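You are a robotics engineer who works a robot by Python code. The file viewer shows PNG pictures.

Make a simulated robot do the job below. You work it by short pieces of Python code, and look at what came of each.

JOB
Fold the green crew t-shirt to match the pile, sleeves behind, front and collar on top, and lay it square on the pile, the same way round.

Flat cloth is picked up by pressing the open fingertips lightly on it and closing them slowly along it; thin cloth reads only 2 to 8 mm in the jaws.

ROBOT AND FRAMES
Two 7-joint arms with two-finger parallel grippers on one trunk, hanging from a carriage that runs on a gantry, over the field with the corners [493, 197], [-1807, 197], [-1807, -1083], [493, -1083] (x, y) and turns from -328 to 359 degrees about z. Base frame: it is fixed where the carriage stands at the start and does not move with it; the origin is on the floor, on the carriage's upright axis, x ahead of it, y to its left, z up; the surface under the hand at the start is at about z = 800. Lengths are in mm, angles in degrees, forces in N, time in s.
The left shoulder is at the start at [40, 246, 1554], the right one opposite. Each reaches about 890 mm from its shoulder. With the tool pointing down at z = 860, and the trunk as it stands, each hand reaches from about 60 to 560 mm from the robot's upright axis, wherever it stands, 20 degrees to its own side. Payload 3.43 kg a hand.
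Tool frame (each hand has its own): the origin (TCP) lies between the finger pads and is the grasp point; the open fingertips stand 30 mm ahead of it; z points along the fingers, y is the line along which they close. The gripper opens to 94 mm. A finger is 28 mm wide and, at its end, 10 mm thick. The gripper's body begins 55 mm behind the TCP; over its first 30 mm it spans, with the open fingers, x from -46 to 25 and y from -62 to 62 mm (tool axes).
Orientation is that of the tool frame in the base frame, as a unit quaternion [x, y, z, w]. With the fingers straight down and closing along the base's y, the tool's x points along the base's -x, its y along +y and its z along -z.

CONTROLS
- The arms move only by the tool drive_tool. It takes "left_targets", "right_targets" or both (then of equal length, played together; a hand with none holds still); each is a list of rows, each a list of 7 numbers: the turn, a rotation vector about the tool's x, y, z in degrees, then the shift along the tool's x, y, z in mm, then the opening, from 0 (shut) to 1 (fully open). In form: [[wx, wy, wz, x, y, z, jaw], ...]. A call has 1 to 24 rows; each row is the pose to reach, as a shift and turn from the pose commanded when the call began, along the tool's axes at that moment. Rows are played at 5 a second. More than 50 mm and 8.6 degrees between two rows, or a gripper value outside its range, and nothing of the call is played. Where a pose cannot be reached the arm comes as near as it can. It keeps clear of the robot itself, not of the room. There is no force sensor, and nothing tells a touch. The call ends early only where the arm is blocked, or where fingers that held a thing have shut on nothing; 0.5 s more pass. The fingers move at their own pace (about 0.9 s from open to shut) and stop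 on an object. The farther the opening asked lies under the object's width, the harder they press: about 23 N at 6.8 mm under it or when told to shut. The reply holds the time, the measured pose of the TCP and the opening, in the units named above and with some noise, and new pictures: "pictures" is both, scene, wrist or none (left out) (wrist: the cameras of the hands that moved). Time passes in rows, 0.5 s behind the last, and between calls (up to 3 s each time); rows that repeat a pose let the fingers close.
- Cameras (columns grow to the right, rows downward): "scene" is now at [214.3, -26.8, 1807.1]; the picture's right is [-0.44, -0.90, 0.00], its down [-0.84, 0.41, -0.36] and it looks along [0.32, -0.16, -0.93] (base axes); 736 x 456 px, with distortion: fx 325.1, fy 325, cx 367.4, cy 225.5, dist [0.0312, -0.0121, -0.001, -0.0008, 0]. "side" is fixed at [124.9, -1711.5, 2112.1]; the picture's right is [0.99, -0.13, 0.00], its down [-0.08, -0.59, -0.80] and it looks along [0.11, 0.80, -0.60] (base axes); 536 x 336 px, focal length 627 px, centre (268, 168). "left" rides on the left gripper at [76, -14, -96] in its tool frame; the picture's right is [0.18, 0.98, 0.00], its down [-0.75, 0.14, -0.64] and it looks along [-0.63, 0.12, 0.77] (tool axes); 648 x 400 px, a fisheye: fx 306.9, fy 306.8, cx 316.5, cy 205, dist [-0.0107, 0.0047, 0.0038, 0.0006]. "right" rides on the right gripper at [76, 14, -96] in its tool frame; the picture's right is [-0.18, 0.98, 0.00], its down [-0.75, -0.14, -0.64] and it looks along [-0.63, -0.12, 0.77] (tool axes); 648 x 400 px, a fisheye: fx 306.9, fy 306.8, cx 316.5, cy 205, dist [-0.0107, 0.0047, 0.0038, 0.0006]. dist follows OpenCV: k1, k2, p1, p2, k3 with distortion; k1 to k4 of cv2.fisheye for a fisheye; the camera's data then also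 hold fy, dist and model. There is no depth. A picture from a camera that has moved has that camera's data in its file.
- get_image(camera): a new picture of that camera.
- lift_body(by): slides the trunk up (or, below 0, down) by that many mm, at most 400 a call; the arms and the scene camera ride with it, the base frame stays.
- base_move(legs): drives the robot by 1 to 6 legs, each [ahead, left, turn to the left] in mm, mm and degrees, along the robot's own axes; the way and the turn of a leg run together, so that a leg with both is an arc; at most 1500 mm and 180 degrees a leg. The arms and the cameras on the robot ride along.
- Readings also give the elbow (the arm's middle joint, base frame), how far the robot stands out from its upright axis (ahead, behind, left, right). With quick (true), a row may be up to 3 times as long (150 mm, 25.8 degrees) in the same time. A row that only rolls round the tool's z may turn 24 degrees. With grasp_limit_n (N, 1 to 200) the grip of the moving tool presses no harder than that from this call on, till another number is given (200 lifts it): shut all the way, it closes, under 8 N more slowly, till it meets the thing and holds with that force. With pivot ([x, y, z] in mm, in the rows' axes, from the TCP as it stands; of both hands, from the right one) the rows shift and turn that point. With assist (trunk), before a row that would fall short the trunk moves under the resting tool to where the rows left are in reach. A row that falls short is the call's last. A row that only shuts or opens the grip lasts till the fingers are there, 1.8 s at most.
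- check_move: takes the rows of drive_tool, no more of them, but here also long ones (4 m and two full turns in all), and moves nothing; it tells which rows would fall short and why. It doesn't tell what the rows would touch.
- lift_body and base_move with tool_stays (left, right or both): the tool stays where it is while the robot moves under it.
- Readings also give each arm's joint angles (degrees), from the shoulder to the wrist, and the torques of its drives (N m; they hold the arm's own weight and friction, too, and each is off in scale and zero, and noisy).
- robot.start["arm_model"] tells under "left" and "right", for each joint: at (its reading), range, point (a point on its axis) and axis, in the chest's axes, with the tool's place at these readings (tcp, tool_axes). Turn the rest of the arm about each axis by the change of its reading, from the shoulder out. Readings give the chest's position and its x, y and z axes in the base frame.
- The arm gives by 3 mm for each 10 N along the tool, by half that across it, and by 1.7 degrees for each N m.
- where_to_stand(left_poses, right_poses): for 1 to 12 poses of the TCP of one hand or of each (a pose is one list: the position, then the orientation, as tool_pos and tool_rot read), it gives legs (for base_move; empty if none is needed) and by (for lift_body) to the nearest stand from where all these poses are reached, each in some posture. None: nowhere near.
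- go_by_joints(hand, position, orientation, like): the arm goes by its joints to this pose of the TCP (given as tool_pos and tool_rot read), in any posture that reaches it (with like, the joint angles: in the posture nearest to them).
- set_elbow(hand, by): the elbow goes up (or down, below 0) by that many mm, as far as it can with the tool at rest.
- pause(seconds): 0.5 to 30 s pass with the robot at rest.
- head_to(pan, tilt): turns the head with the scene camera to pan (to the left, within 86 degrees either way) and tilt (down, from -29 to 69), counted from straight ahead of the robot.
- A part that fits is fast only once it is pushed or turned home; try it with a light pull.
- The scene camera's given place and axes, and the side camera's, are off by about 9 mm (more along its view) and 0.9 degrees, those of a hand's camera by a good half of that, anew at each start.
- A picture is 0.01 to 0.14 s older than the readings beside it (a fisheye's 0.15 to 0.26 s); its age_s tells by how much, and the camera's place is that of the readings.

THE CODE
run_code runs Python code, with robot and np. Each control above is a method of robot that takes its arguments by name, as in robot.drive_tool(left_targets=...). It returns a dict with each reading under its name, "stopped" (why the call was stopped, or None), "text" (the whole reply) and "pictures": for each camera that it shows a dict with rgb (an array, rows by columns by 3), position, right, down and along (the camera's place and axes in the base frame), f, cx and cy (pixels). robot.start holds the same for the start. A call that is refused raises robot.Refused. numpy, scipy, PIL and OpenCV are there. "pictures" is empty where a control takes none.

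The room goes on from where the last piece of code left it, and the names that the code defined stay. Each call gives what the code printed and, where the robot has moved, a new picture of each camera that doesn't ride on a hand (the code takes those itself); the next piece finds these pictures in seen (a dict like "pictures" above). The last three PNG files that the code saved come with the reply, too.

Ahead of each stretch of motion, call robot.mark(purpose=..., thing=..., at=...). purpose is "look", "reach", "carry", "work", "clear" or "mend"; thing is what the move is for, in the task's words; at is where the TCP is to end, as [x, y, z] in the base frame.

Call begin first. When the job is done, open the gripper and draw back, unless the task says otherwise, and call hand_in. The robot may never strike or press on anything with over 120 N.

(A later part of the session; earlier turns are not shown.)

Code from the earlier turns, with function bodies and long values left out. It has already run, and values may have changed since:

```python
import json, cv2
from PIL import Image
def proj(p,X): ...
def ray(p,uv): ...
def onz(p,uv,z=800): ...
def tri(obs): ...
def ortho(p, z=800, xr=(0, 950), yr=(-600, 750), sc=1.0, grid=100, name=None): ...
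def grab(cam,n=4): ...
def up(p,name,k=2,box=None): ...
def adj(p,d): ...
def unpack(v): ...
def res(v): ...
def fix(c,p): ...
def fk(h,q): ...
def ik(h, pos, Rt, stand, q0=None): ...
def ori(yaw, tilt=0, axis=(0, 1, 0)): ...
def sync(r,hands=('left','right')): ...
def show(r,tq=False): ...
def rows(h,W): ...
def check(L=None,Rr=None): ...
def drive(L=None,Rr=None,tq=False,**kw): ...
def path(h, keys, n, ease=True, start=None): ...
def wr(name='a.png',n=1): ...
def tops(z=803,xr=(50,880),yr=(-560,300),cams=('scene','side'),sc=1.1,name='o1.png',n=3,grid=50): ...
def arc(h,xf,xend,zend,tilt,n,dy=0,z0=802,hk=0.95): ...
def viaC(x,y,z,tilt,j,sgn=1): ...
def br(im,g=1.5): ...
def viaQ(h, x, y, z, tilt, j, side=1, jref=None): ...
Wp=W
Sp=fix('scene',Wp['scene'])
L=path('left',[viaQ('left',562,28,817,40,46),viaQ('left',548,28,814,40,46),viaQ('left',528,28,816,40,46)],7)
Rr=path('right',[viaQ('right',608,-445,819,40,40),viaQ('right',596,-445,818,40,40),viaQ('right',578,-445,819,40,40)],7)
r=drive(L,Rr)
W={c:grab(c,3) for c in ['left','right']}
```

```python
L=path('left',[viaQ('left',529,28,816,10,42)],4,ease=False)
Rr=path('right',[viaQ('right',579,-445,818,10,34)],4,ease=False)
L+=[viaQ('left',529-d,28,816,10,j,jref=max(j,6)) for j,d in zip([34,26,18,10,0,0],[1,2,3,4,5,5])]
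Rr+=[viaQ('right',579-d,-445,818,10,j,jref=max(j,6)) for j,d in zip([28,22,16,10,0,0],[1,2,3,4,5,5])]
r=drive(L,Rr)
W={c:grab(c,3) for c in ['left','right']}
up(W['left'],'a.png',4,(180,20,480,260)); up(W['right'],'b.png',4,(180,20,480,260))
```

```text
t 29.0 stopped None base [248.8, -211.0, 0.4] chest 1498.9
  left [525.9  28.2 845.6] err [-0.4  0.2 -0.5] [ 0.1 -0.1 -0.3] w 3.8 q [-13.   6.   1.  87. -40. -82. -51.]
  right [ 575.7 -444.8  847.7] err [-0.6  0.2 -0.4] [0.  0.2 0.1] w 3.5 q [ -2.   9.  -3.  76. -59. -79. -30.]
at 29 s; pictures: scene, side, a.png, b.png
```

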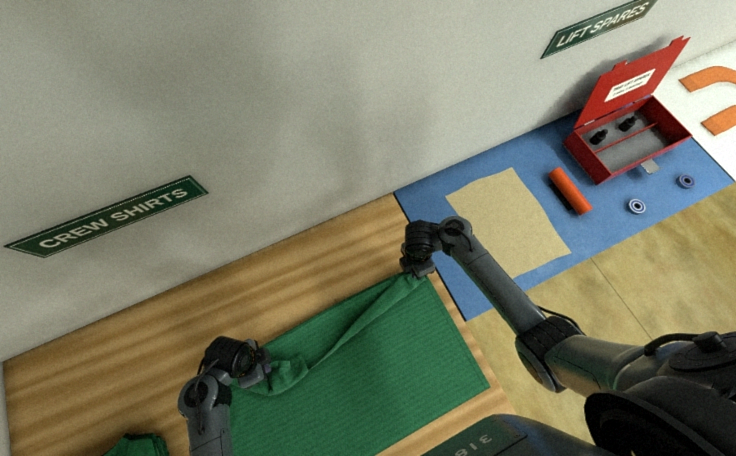

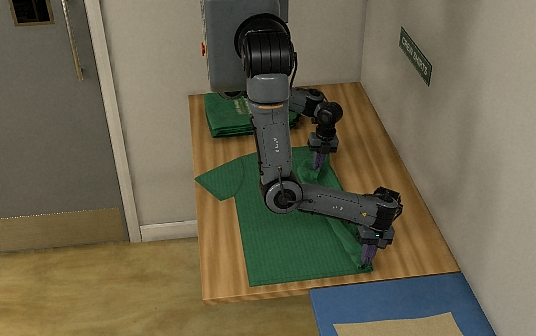

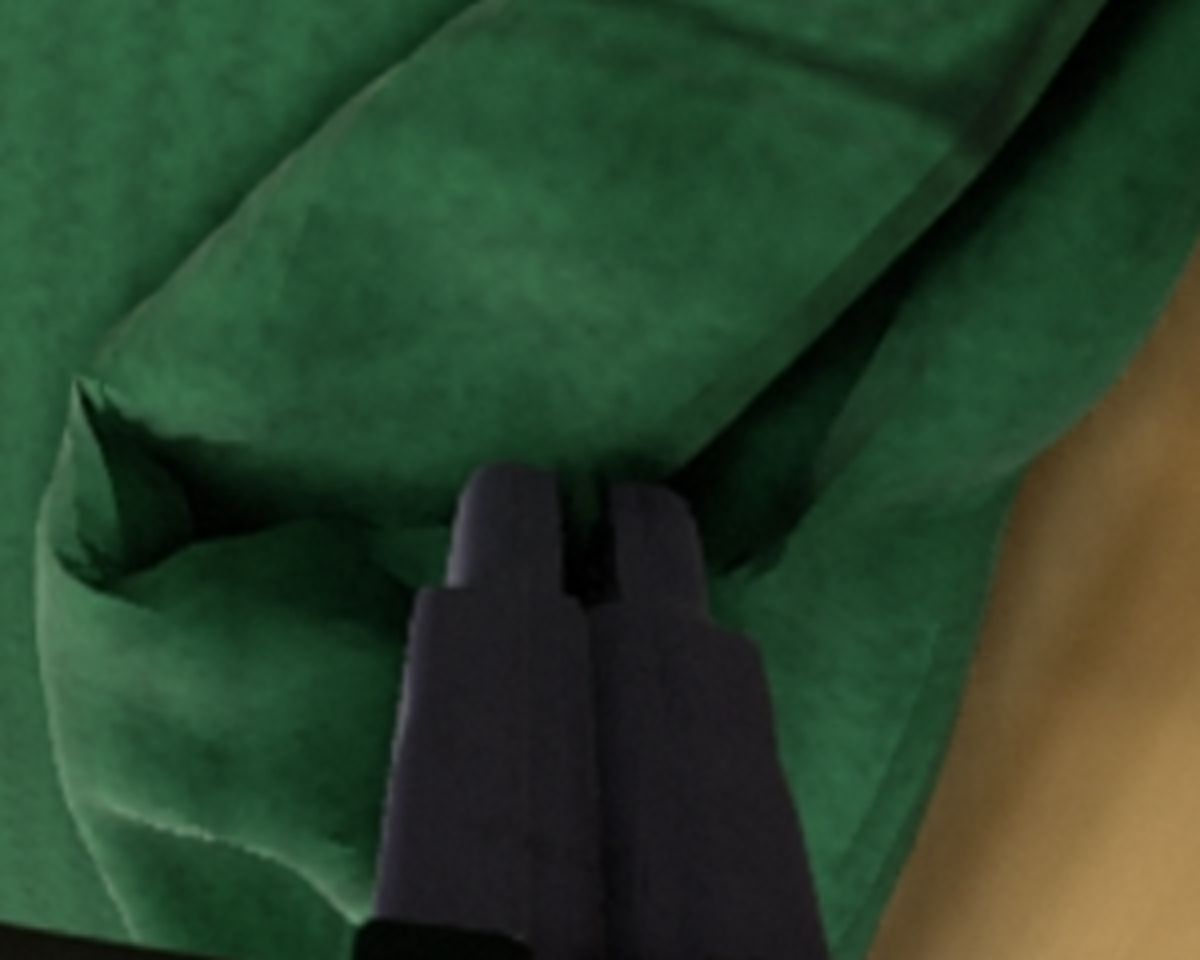

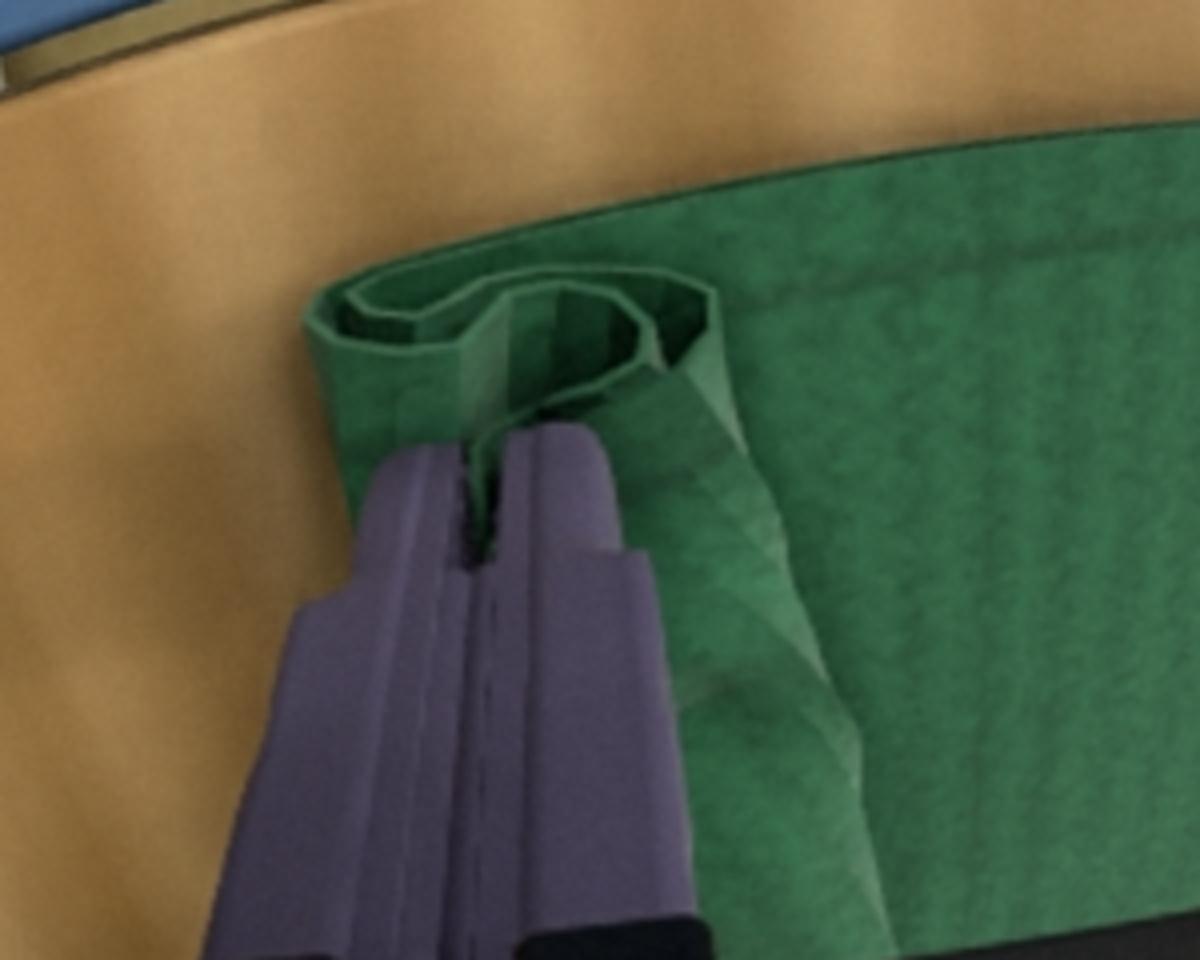

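```python
robot.mark(purpose='mend',thing='lay the far flap and sleeve of the green t-shirt out flat',at=[400,33,860])
L=path('left',[viaQ('left',550,30,920,4,0,0),viaQ('left',562,33,1005,-8,0,0)],8)
Rr=path('right',[viaQ('right',587,-455,860,4,0,0),viaQ('right',592,-465,892,-8,0,0)],8)
L+=path('left',[viaQ('left',490,33,945,-30,0,0),viaQ('left',420,33,838,-50,0,0)],11,start=L[-1])
Rr+=path('right',[viaQ('right',565,-465,872,-30,0,0),viaQ('right',536,-465,832,-50,0,0)],11,start=Rr[-1])
check(L,Rr)
r=drive(L,Rr)
W=wr(); G=tops(); up(G['side'],'b.png',5,(170,70,480,320))
```

```text
every row is in reach
t 34.3 stopped None base [248.8, -211.0, 0.4] chest 1498.8
  left [396.1  34.3 856.4] err [-0.9  1.3 -0.9] [ 0.2  0.2 -0.2] w 3.2 q [-46.  24. -31.  93.  33.   3. -67.]
  right [ 512.5 -464.9  850.8] err [-0.5  0.1 -0.5] [-0.   0.3  0. ] w 3.2 q [-26.  33. -45.  90.  37. -12. -56.]
at 34 s; pictures: scene, side, a.png, o1.png, b.png
```

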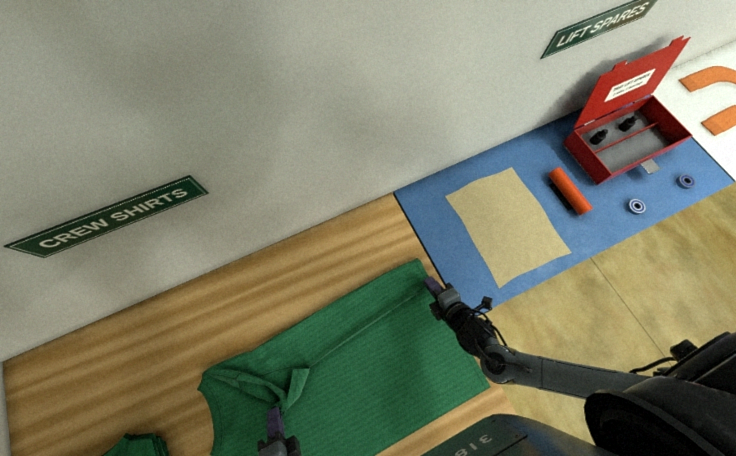

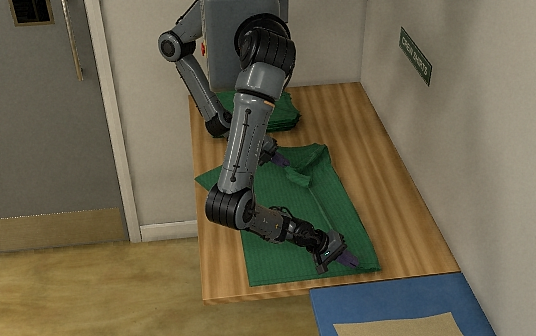

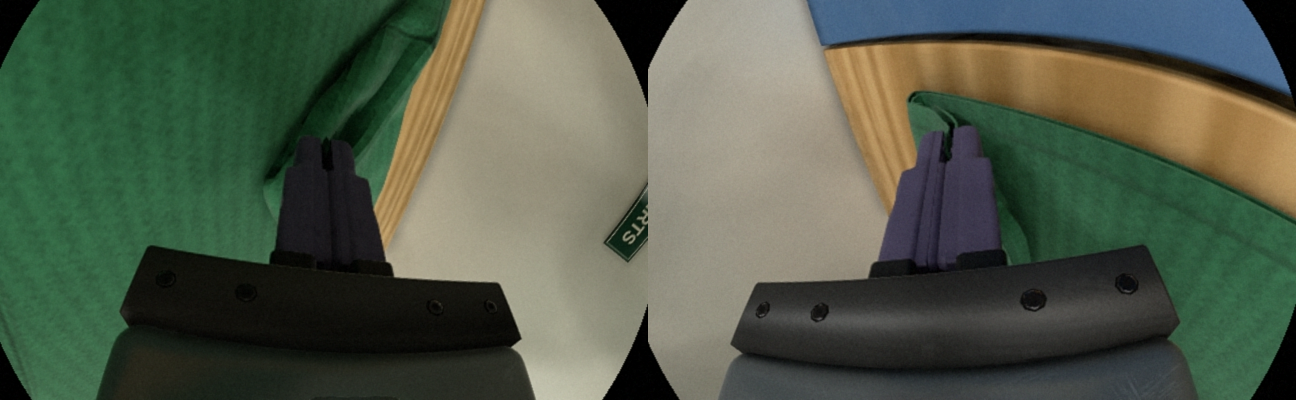

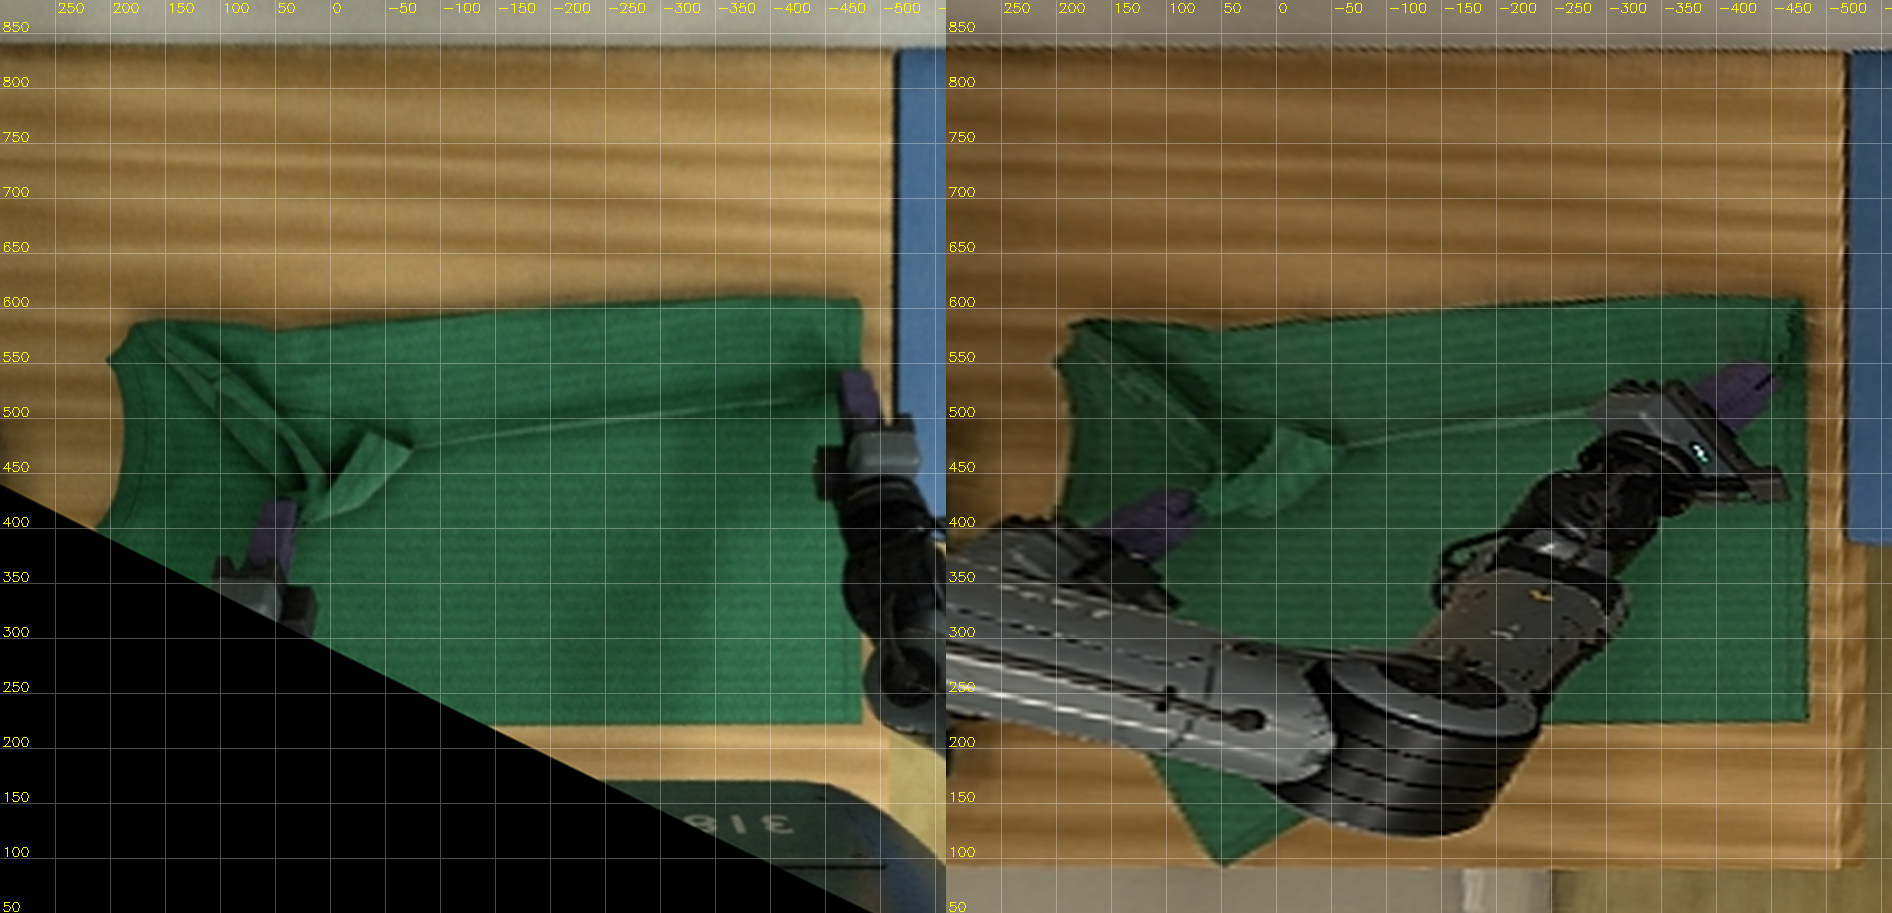

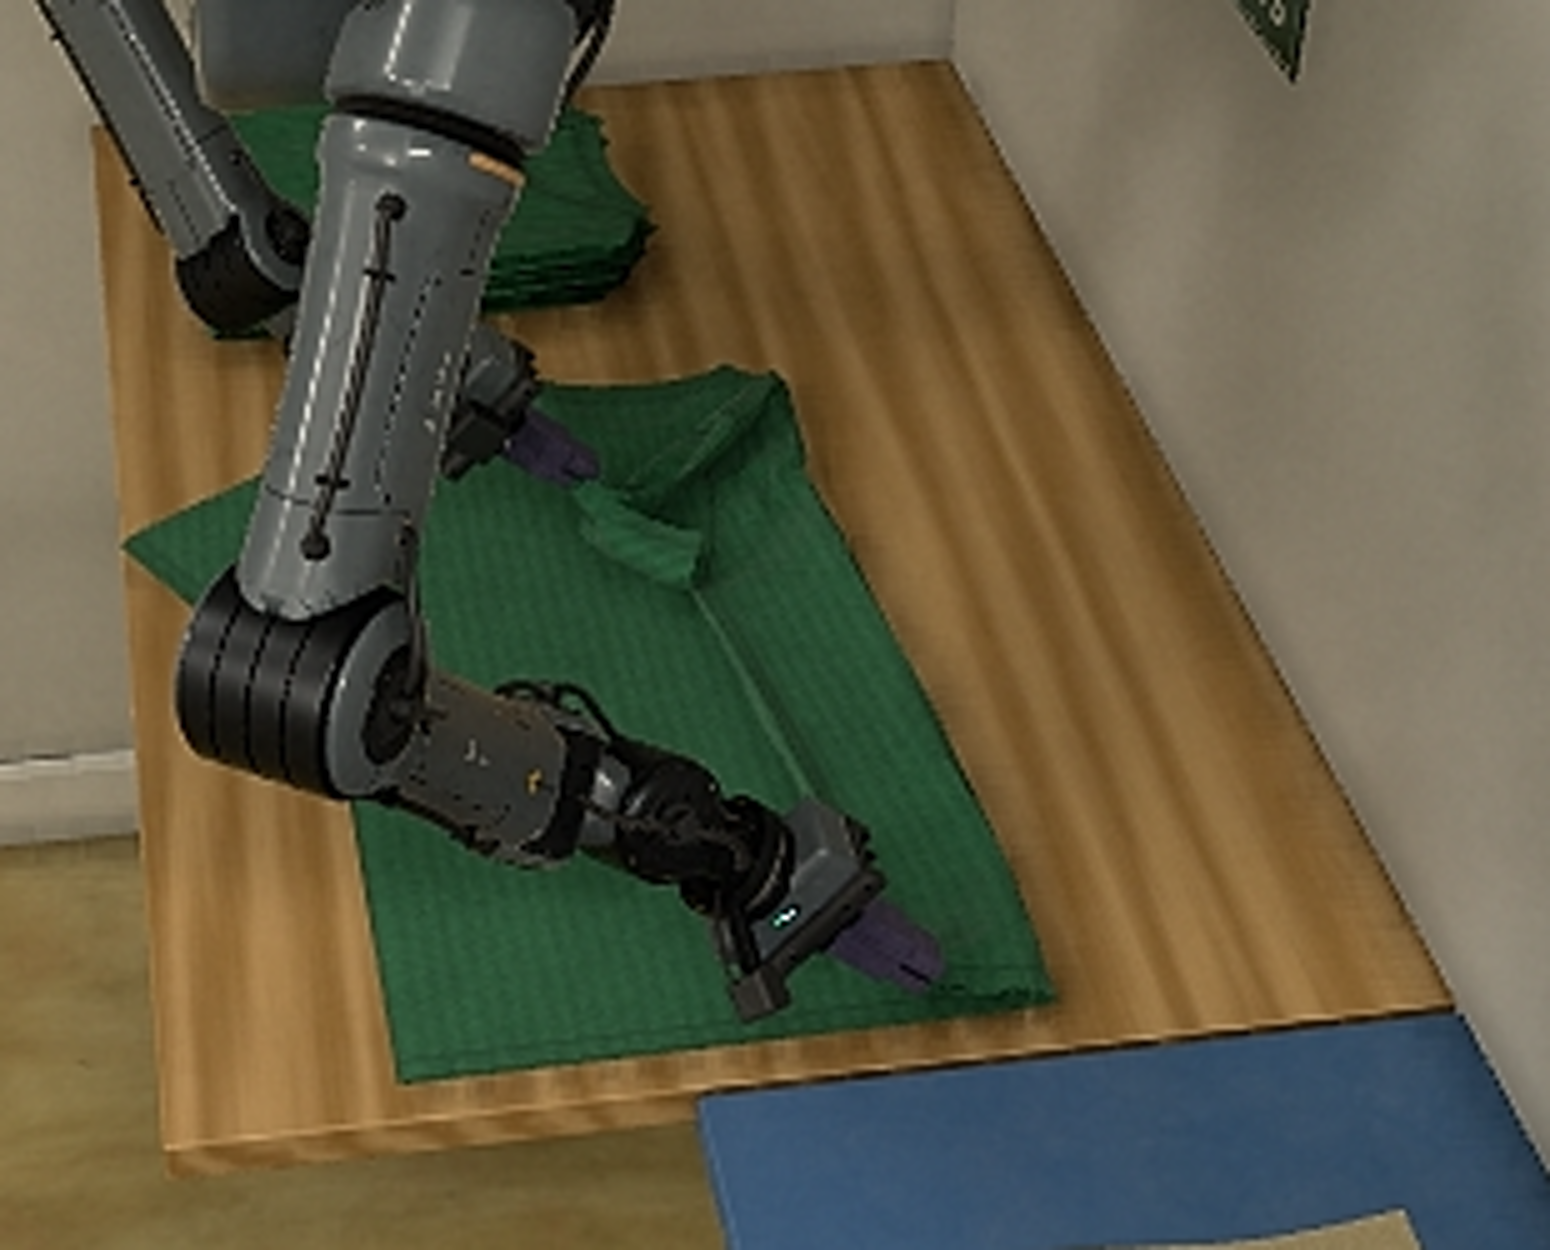

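```python
W={c:grab(c,4) for c in ['left','scene','side']}
Image.fromarray(br(cv2.resize(W['left']['rgb'][0:260,220:500],None,fx=4,fy=4,interpolation=cv2.INTER_CUBIC),1.8)).save('a.png')
Image.fromarray(br(np.hstack([ortho(fix(c,W[c]),z=815,xr=(340,640),yr=(-120,230),sc=2.7,grid=50) for c in('scene','side')]))).save('o1.png')
```

```text
at 34 s; pictures: a.png, o1.png
```

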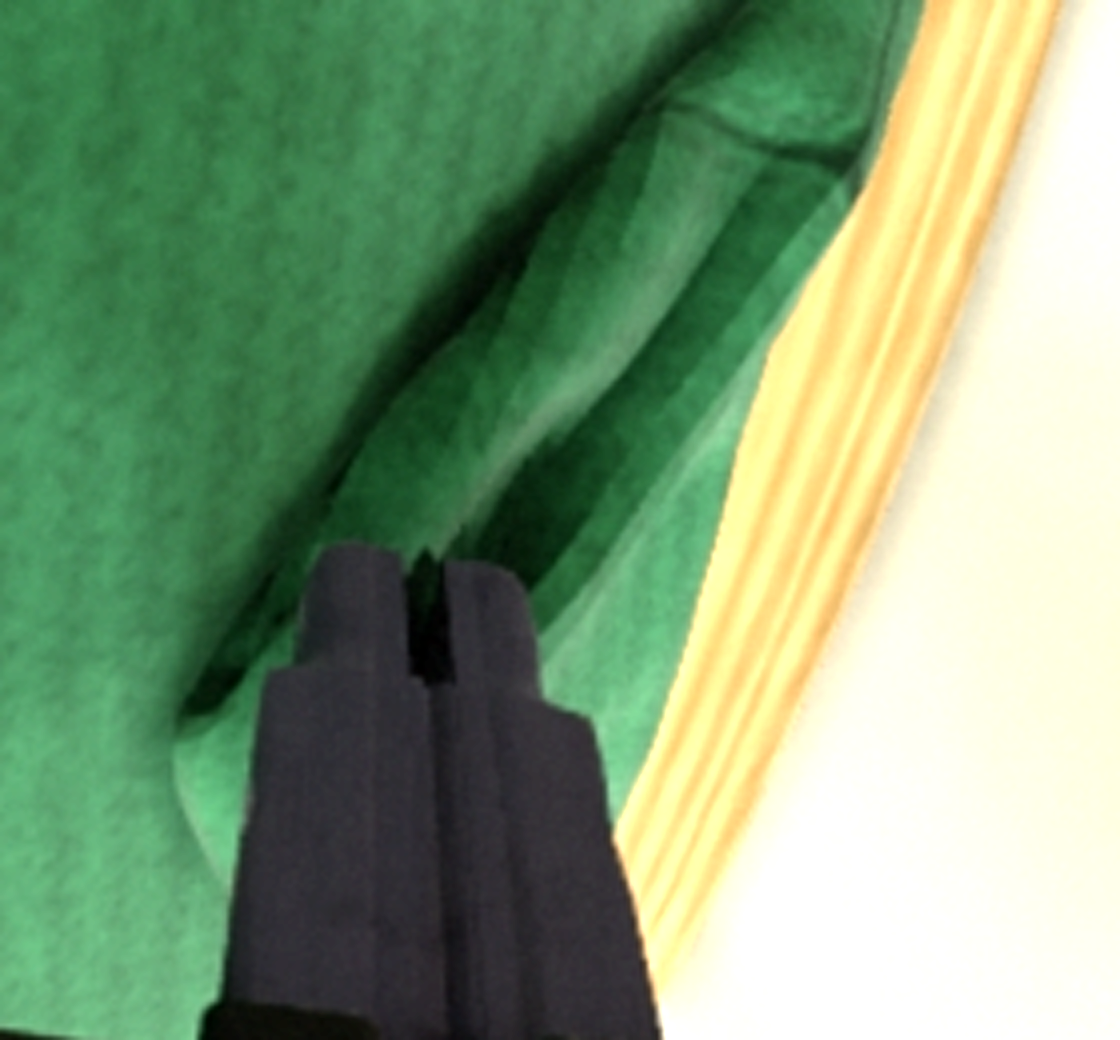

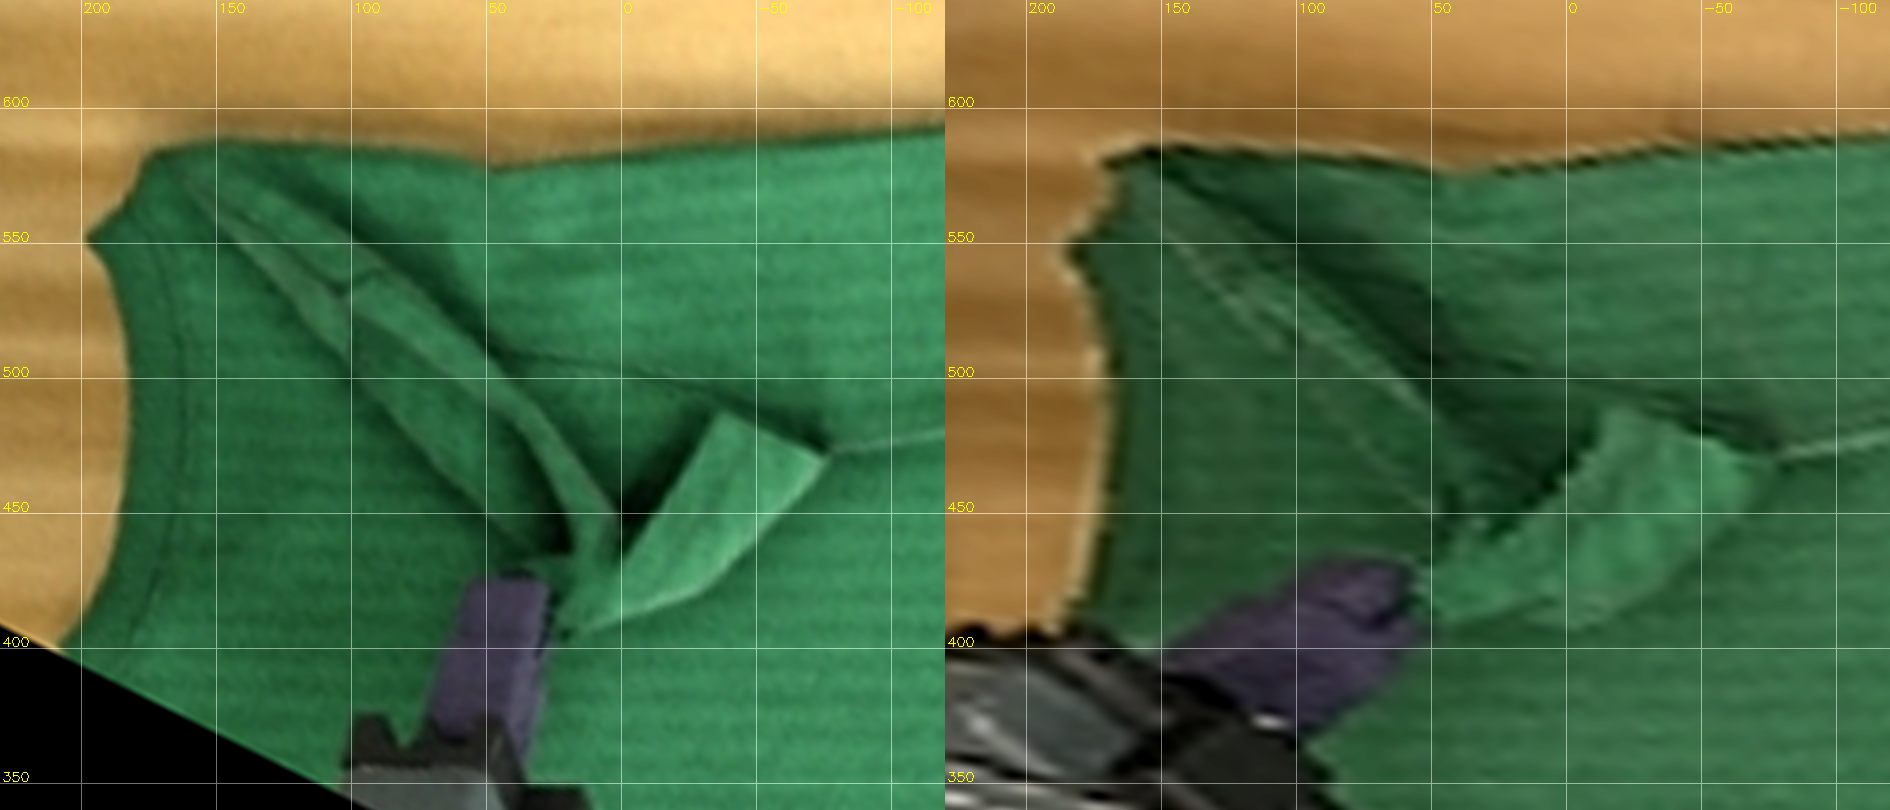

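```python
robot.mark(purpose='mend',thing='unroll the far sleeve and shoulder of the green t-shirt',at=[610,50,1020])
L=path('left',[viaQ('left',510,42,935,-28,0,0),viaQ('left',612,50,990,-5,0,0)],9)
Rr=path('right',[viaQ('right',572,-463,868,-32,0,0)],9)
r=drive(L,Rr)
W={c:grab(c,3) for c in ['left','scene','side']}
Image.fromarray(br(cv2.resize(W['left']['rgb'],None,fx=2,fy=2,interpolation=cv2.INTER_CUBIC),1.3)).save('a.png')
up(W['scene'],'c.png',4,(150,230,460,456)); up(W['side'],'b.png',5,(170,70,480,320))
```

```text
t 37.4 stopped None base [248.8, -211.0, 0.4] chest 1498.8
  left [ 608.4   51.5 1018.8] err [-1.   1.5 -1.1] [ 0.1  0.1 -0.2] w 3.2 q [-13.  -7.  12. 116. -25. -98. -79.]
  right [ 556.1 -462.6  893.6] err [-0.   0.4  0.2] [-0.2  0.2 -0.2] w 3.2 q [-22.  39. -38. 105.  15. -42. -49.]
at 39 s; pictures: scene, side, a.png, c.png, b.png
```

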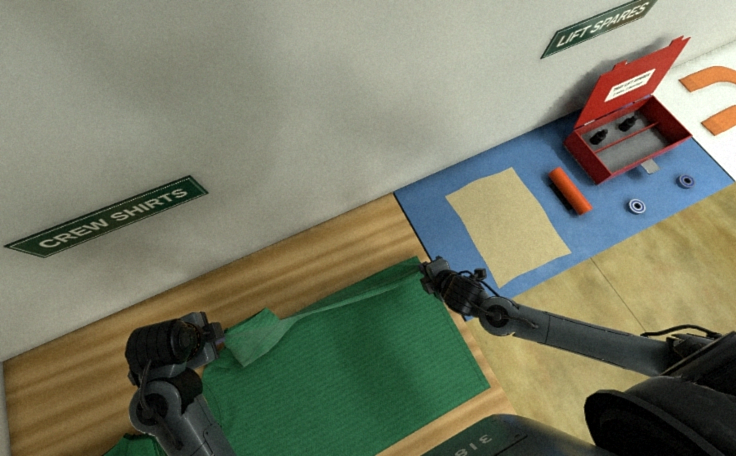

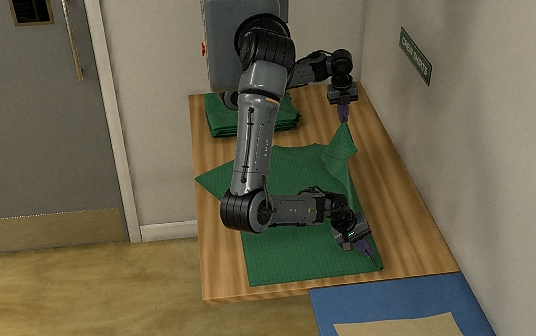

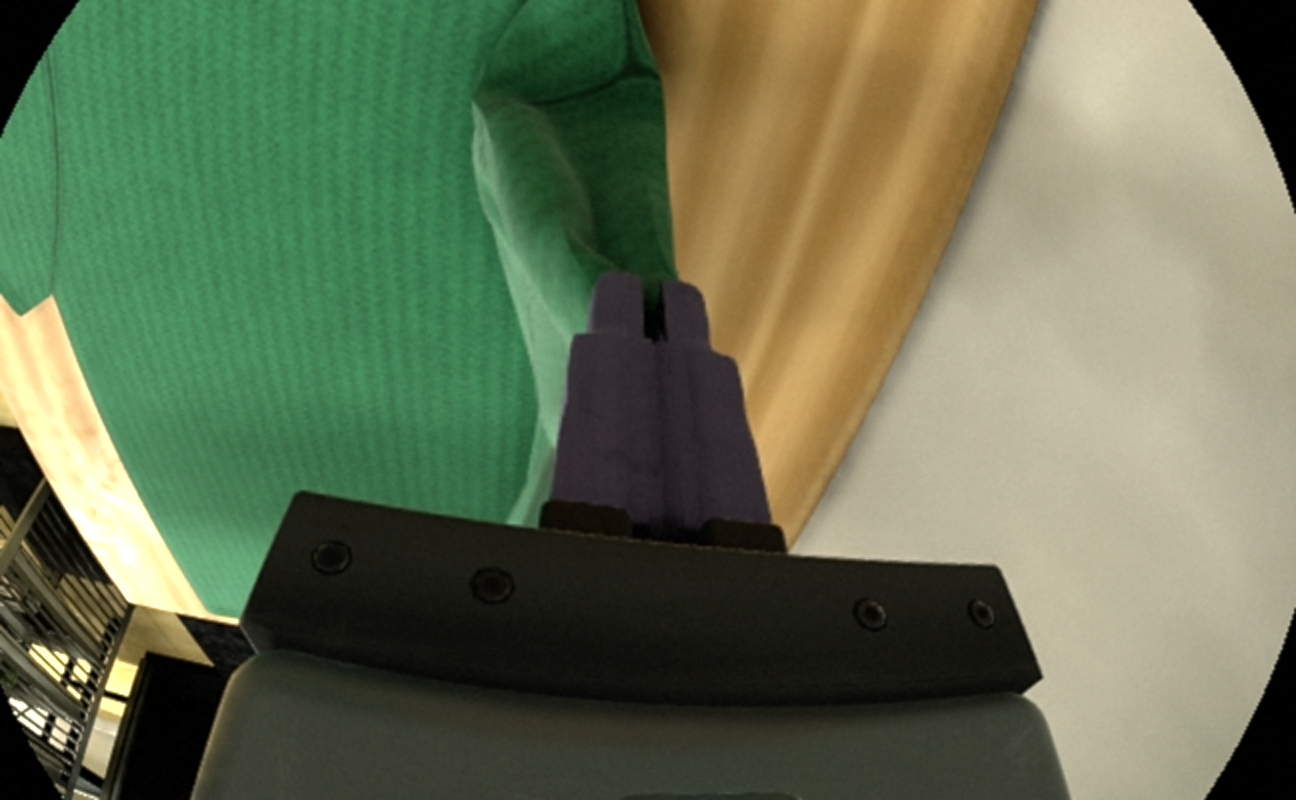

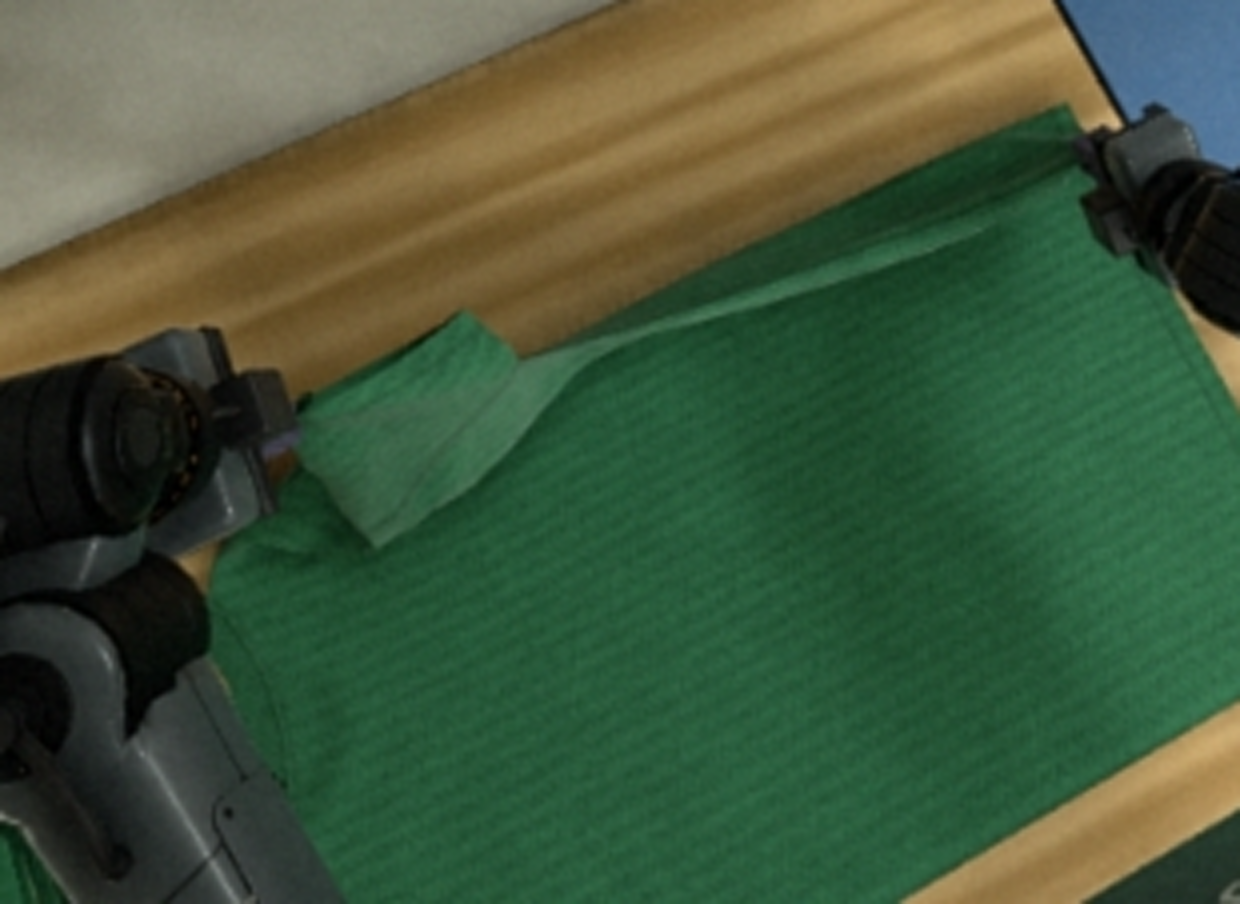

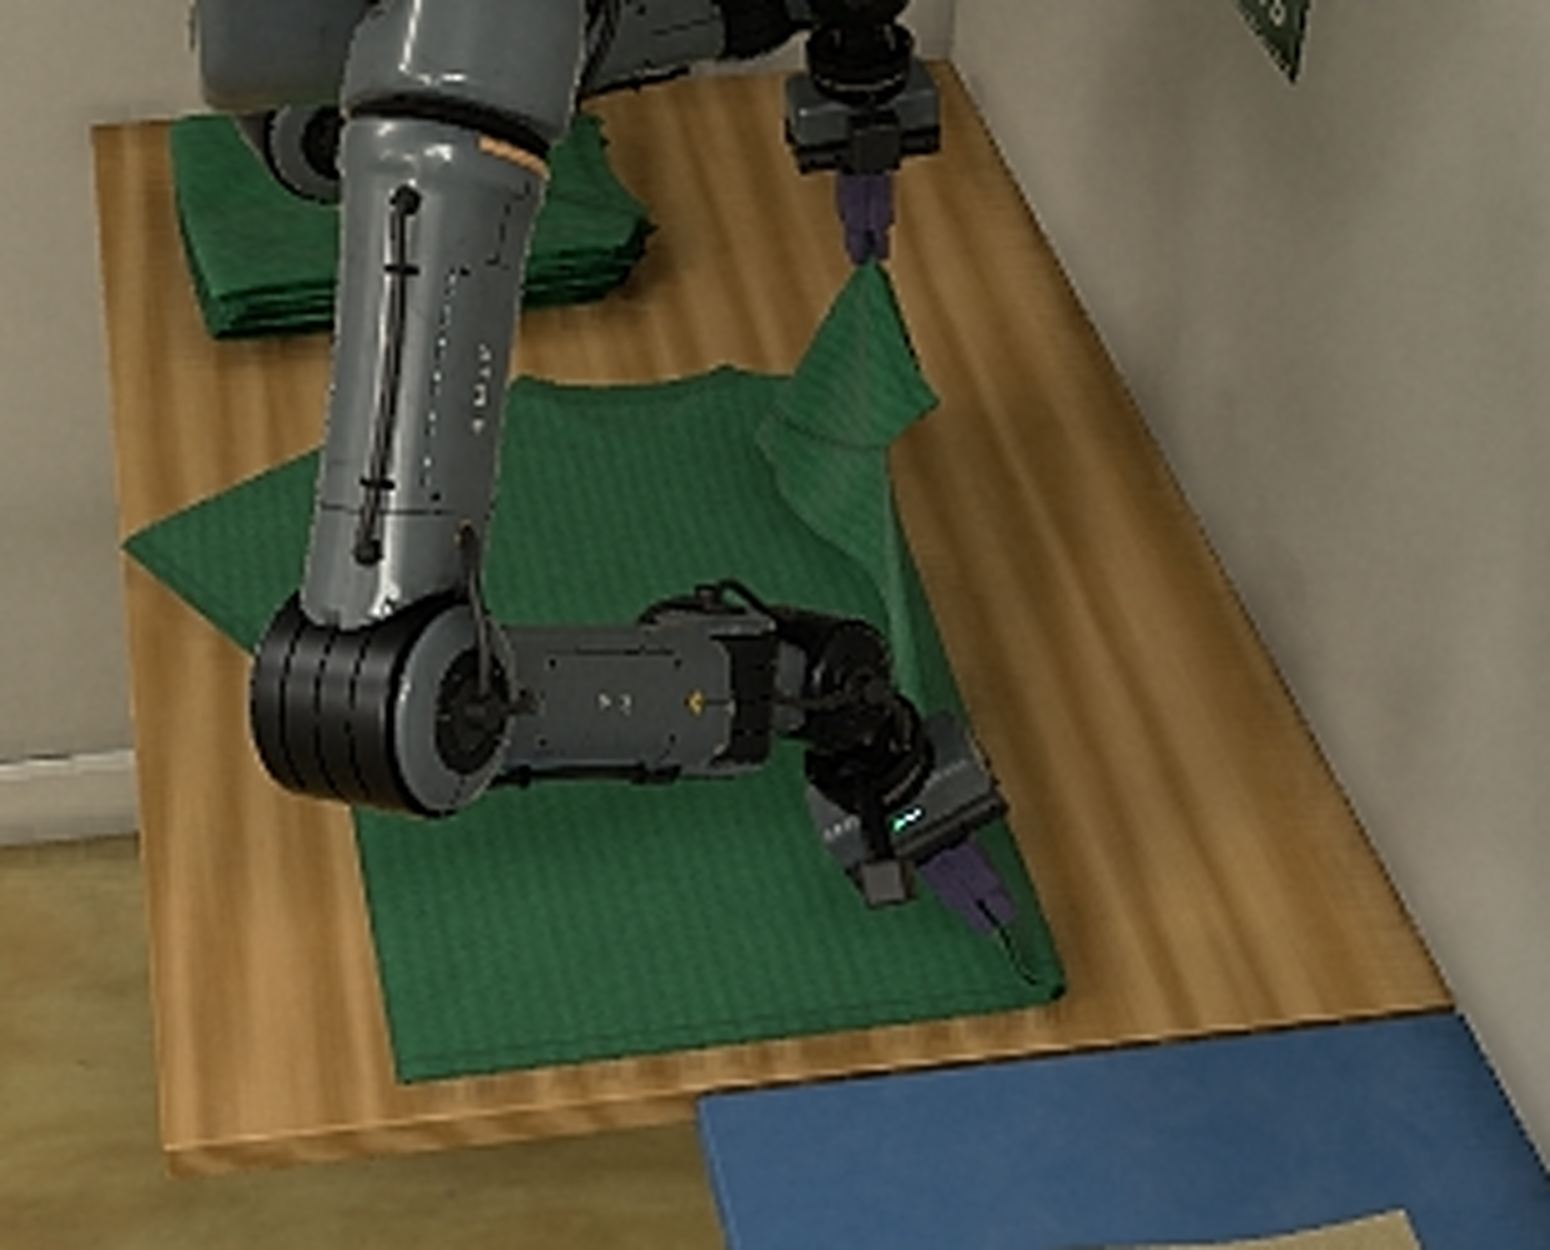

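```python
L=path('left',[viaQ('left',634,44,1034,-5,0,0)],4)
Rr=path('right',[viaQ('right',590,-465,886,-24,0,0)],4)
r=drive(L,Rr)
W={c:grab(c,3) for c in ['left','scene','side']}
Image.fromarray(br(cv2.resize(W['left']['rgb'],None,fx=2,fy=2,interpolation=cv2.INTER_CUBIC),1.3)).save('a.png')
Image.fromarray(br(np.hstack([ortho(fix(c,W[c]),z=805,xr=(400,760),yr=(-200,260),sc=2,grid=50) for c in('scene','left')]),1.3)).save('o1.png'); up(W['side'],'b.png',5,(170,70,480,320))
```

```text
t 40.1 stopped None base [248.8, -211.0, 0.4] chest 1498.8
  left [ 630.6   44.9 1062.9] err [-0.8  0.9 -1. ] [ 0.1  0.1 -0.1] w 3.2 q [  -8.   -9.   12.  118.  -25. -106.  -80.]
  right [ 577.5 -465.   912.5] err [-0.3  0.  -0.9] [ 0.2  0.  -0.3] w 3.2 q [-19.  38. -29. 108.  -7. -53. -38.]
at 41 s; pictures: scene, side, a.png, o1.png, b.png
```

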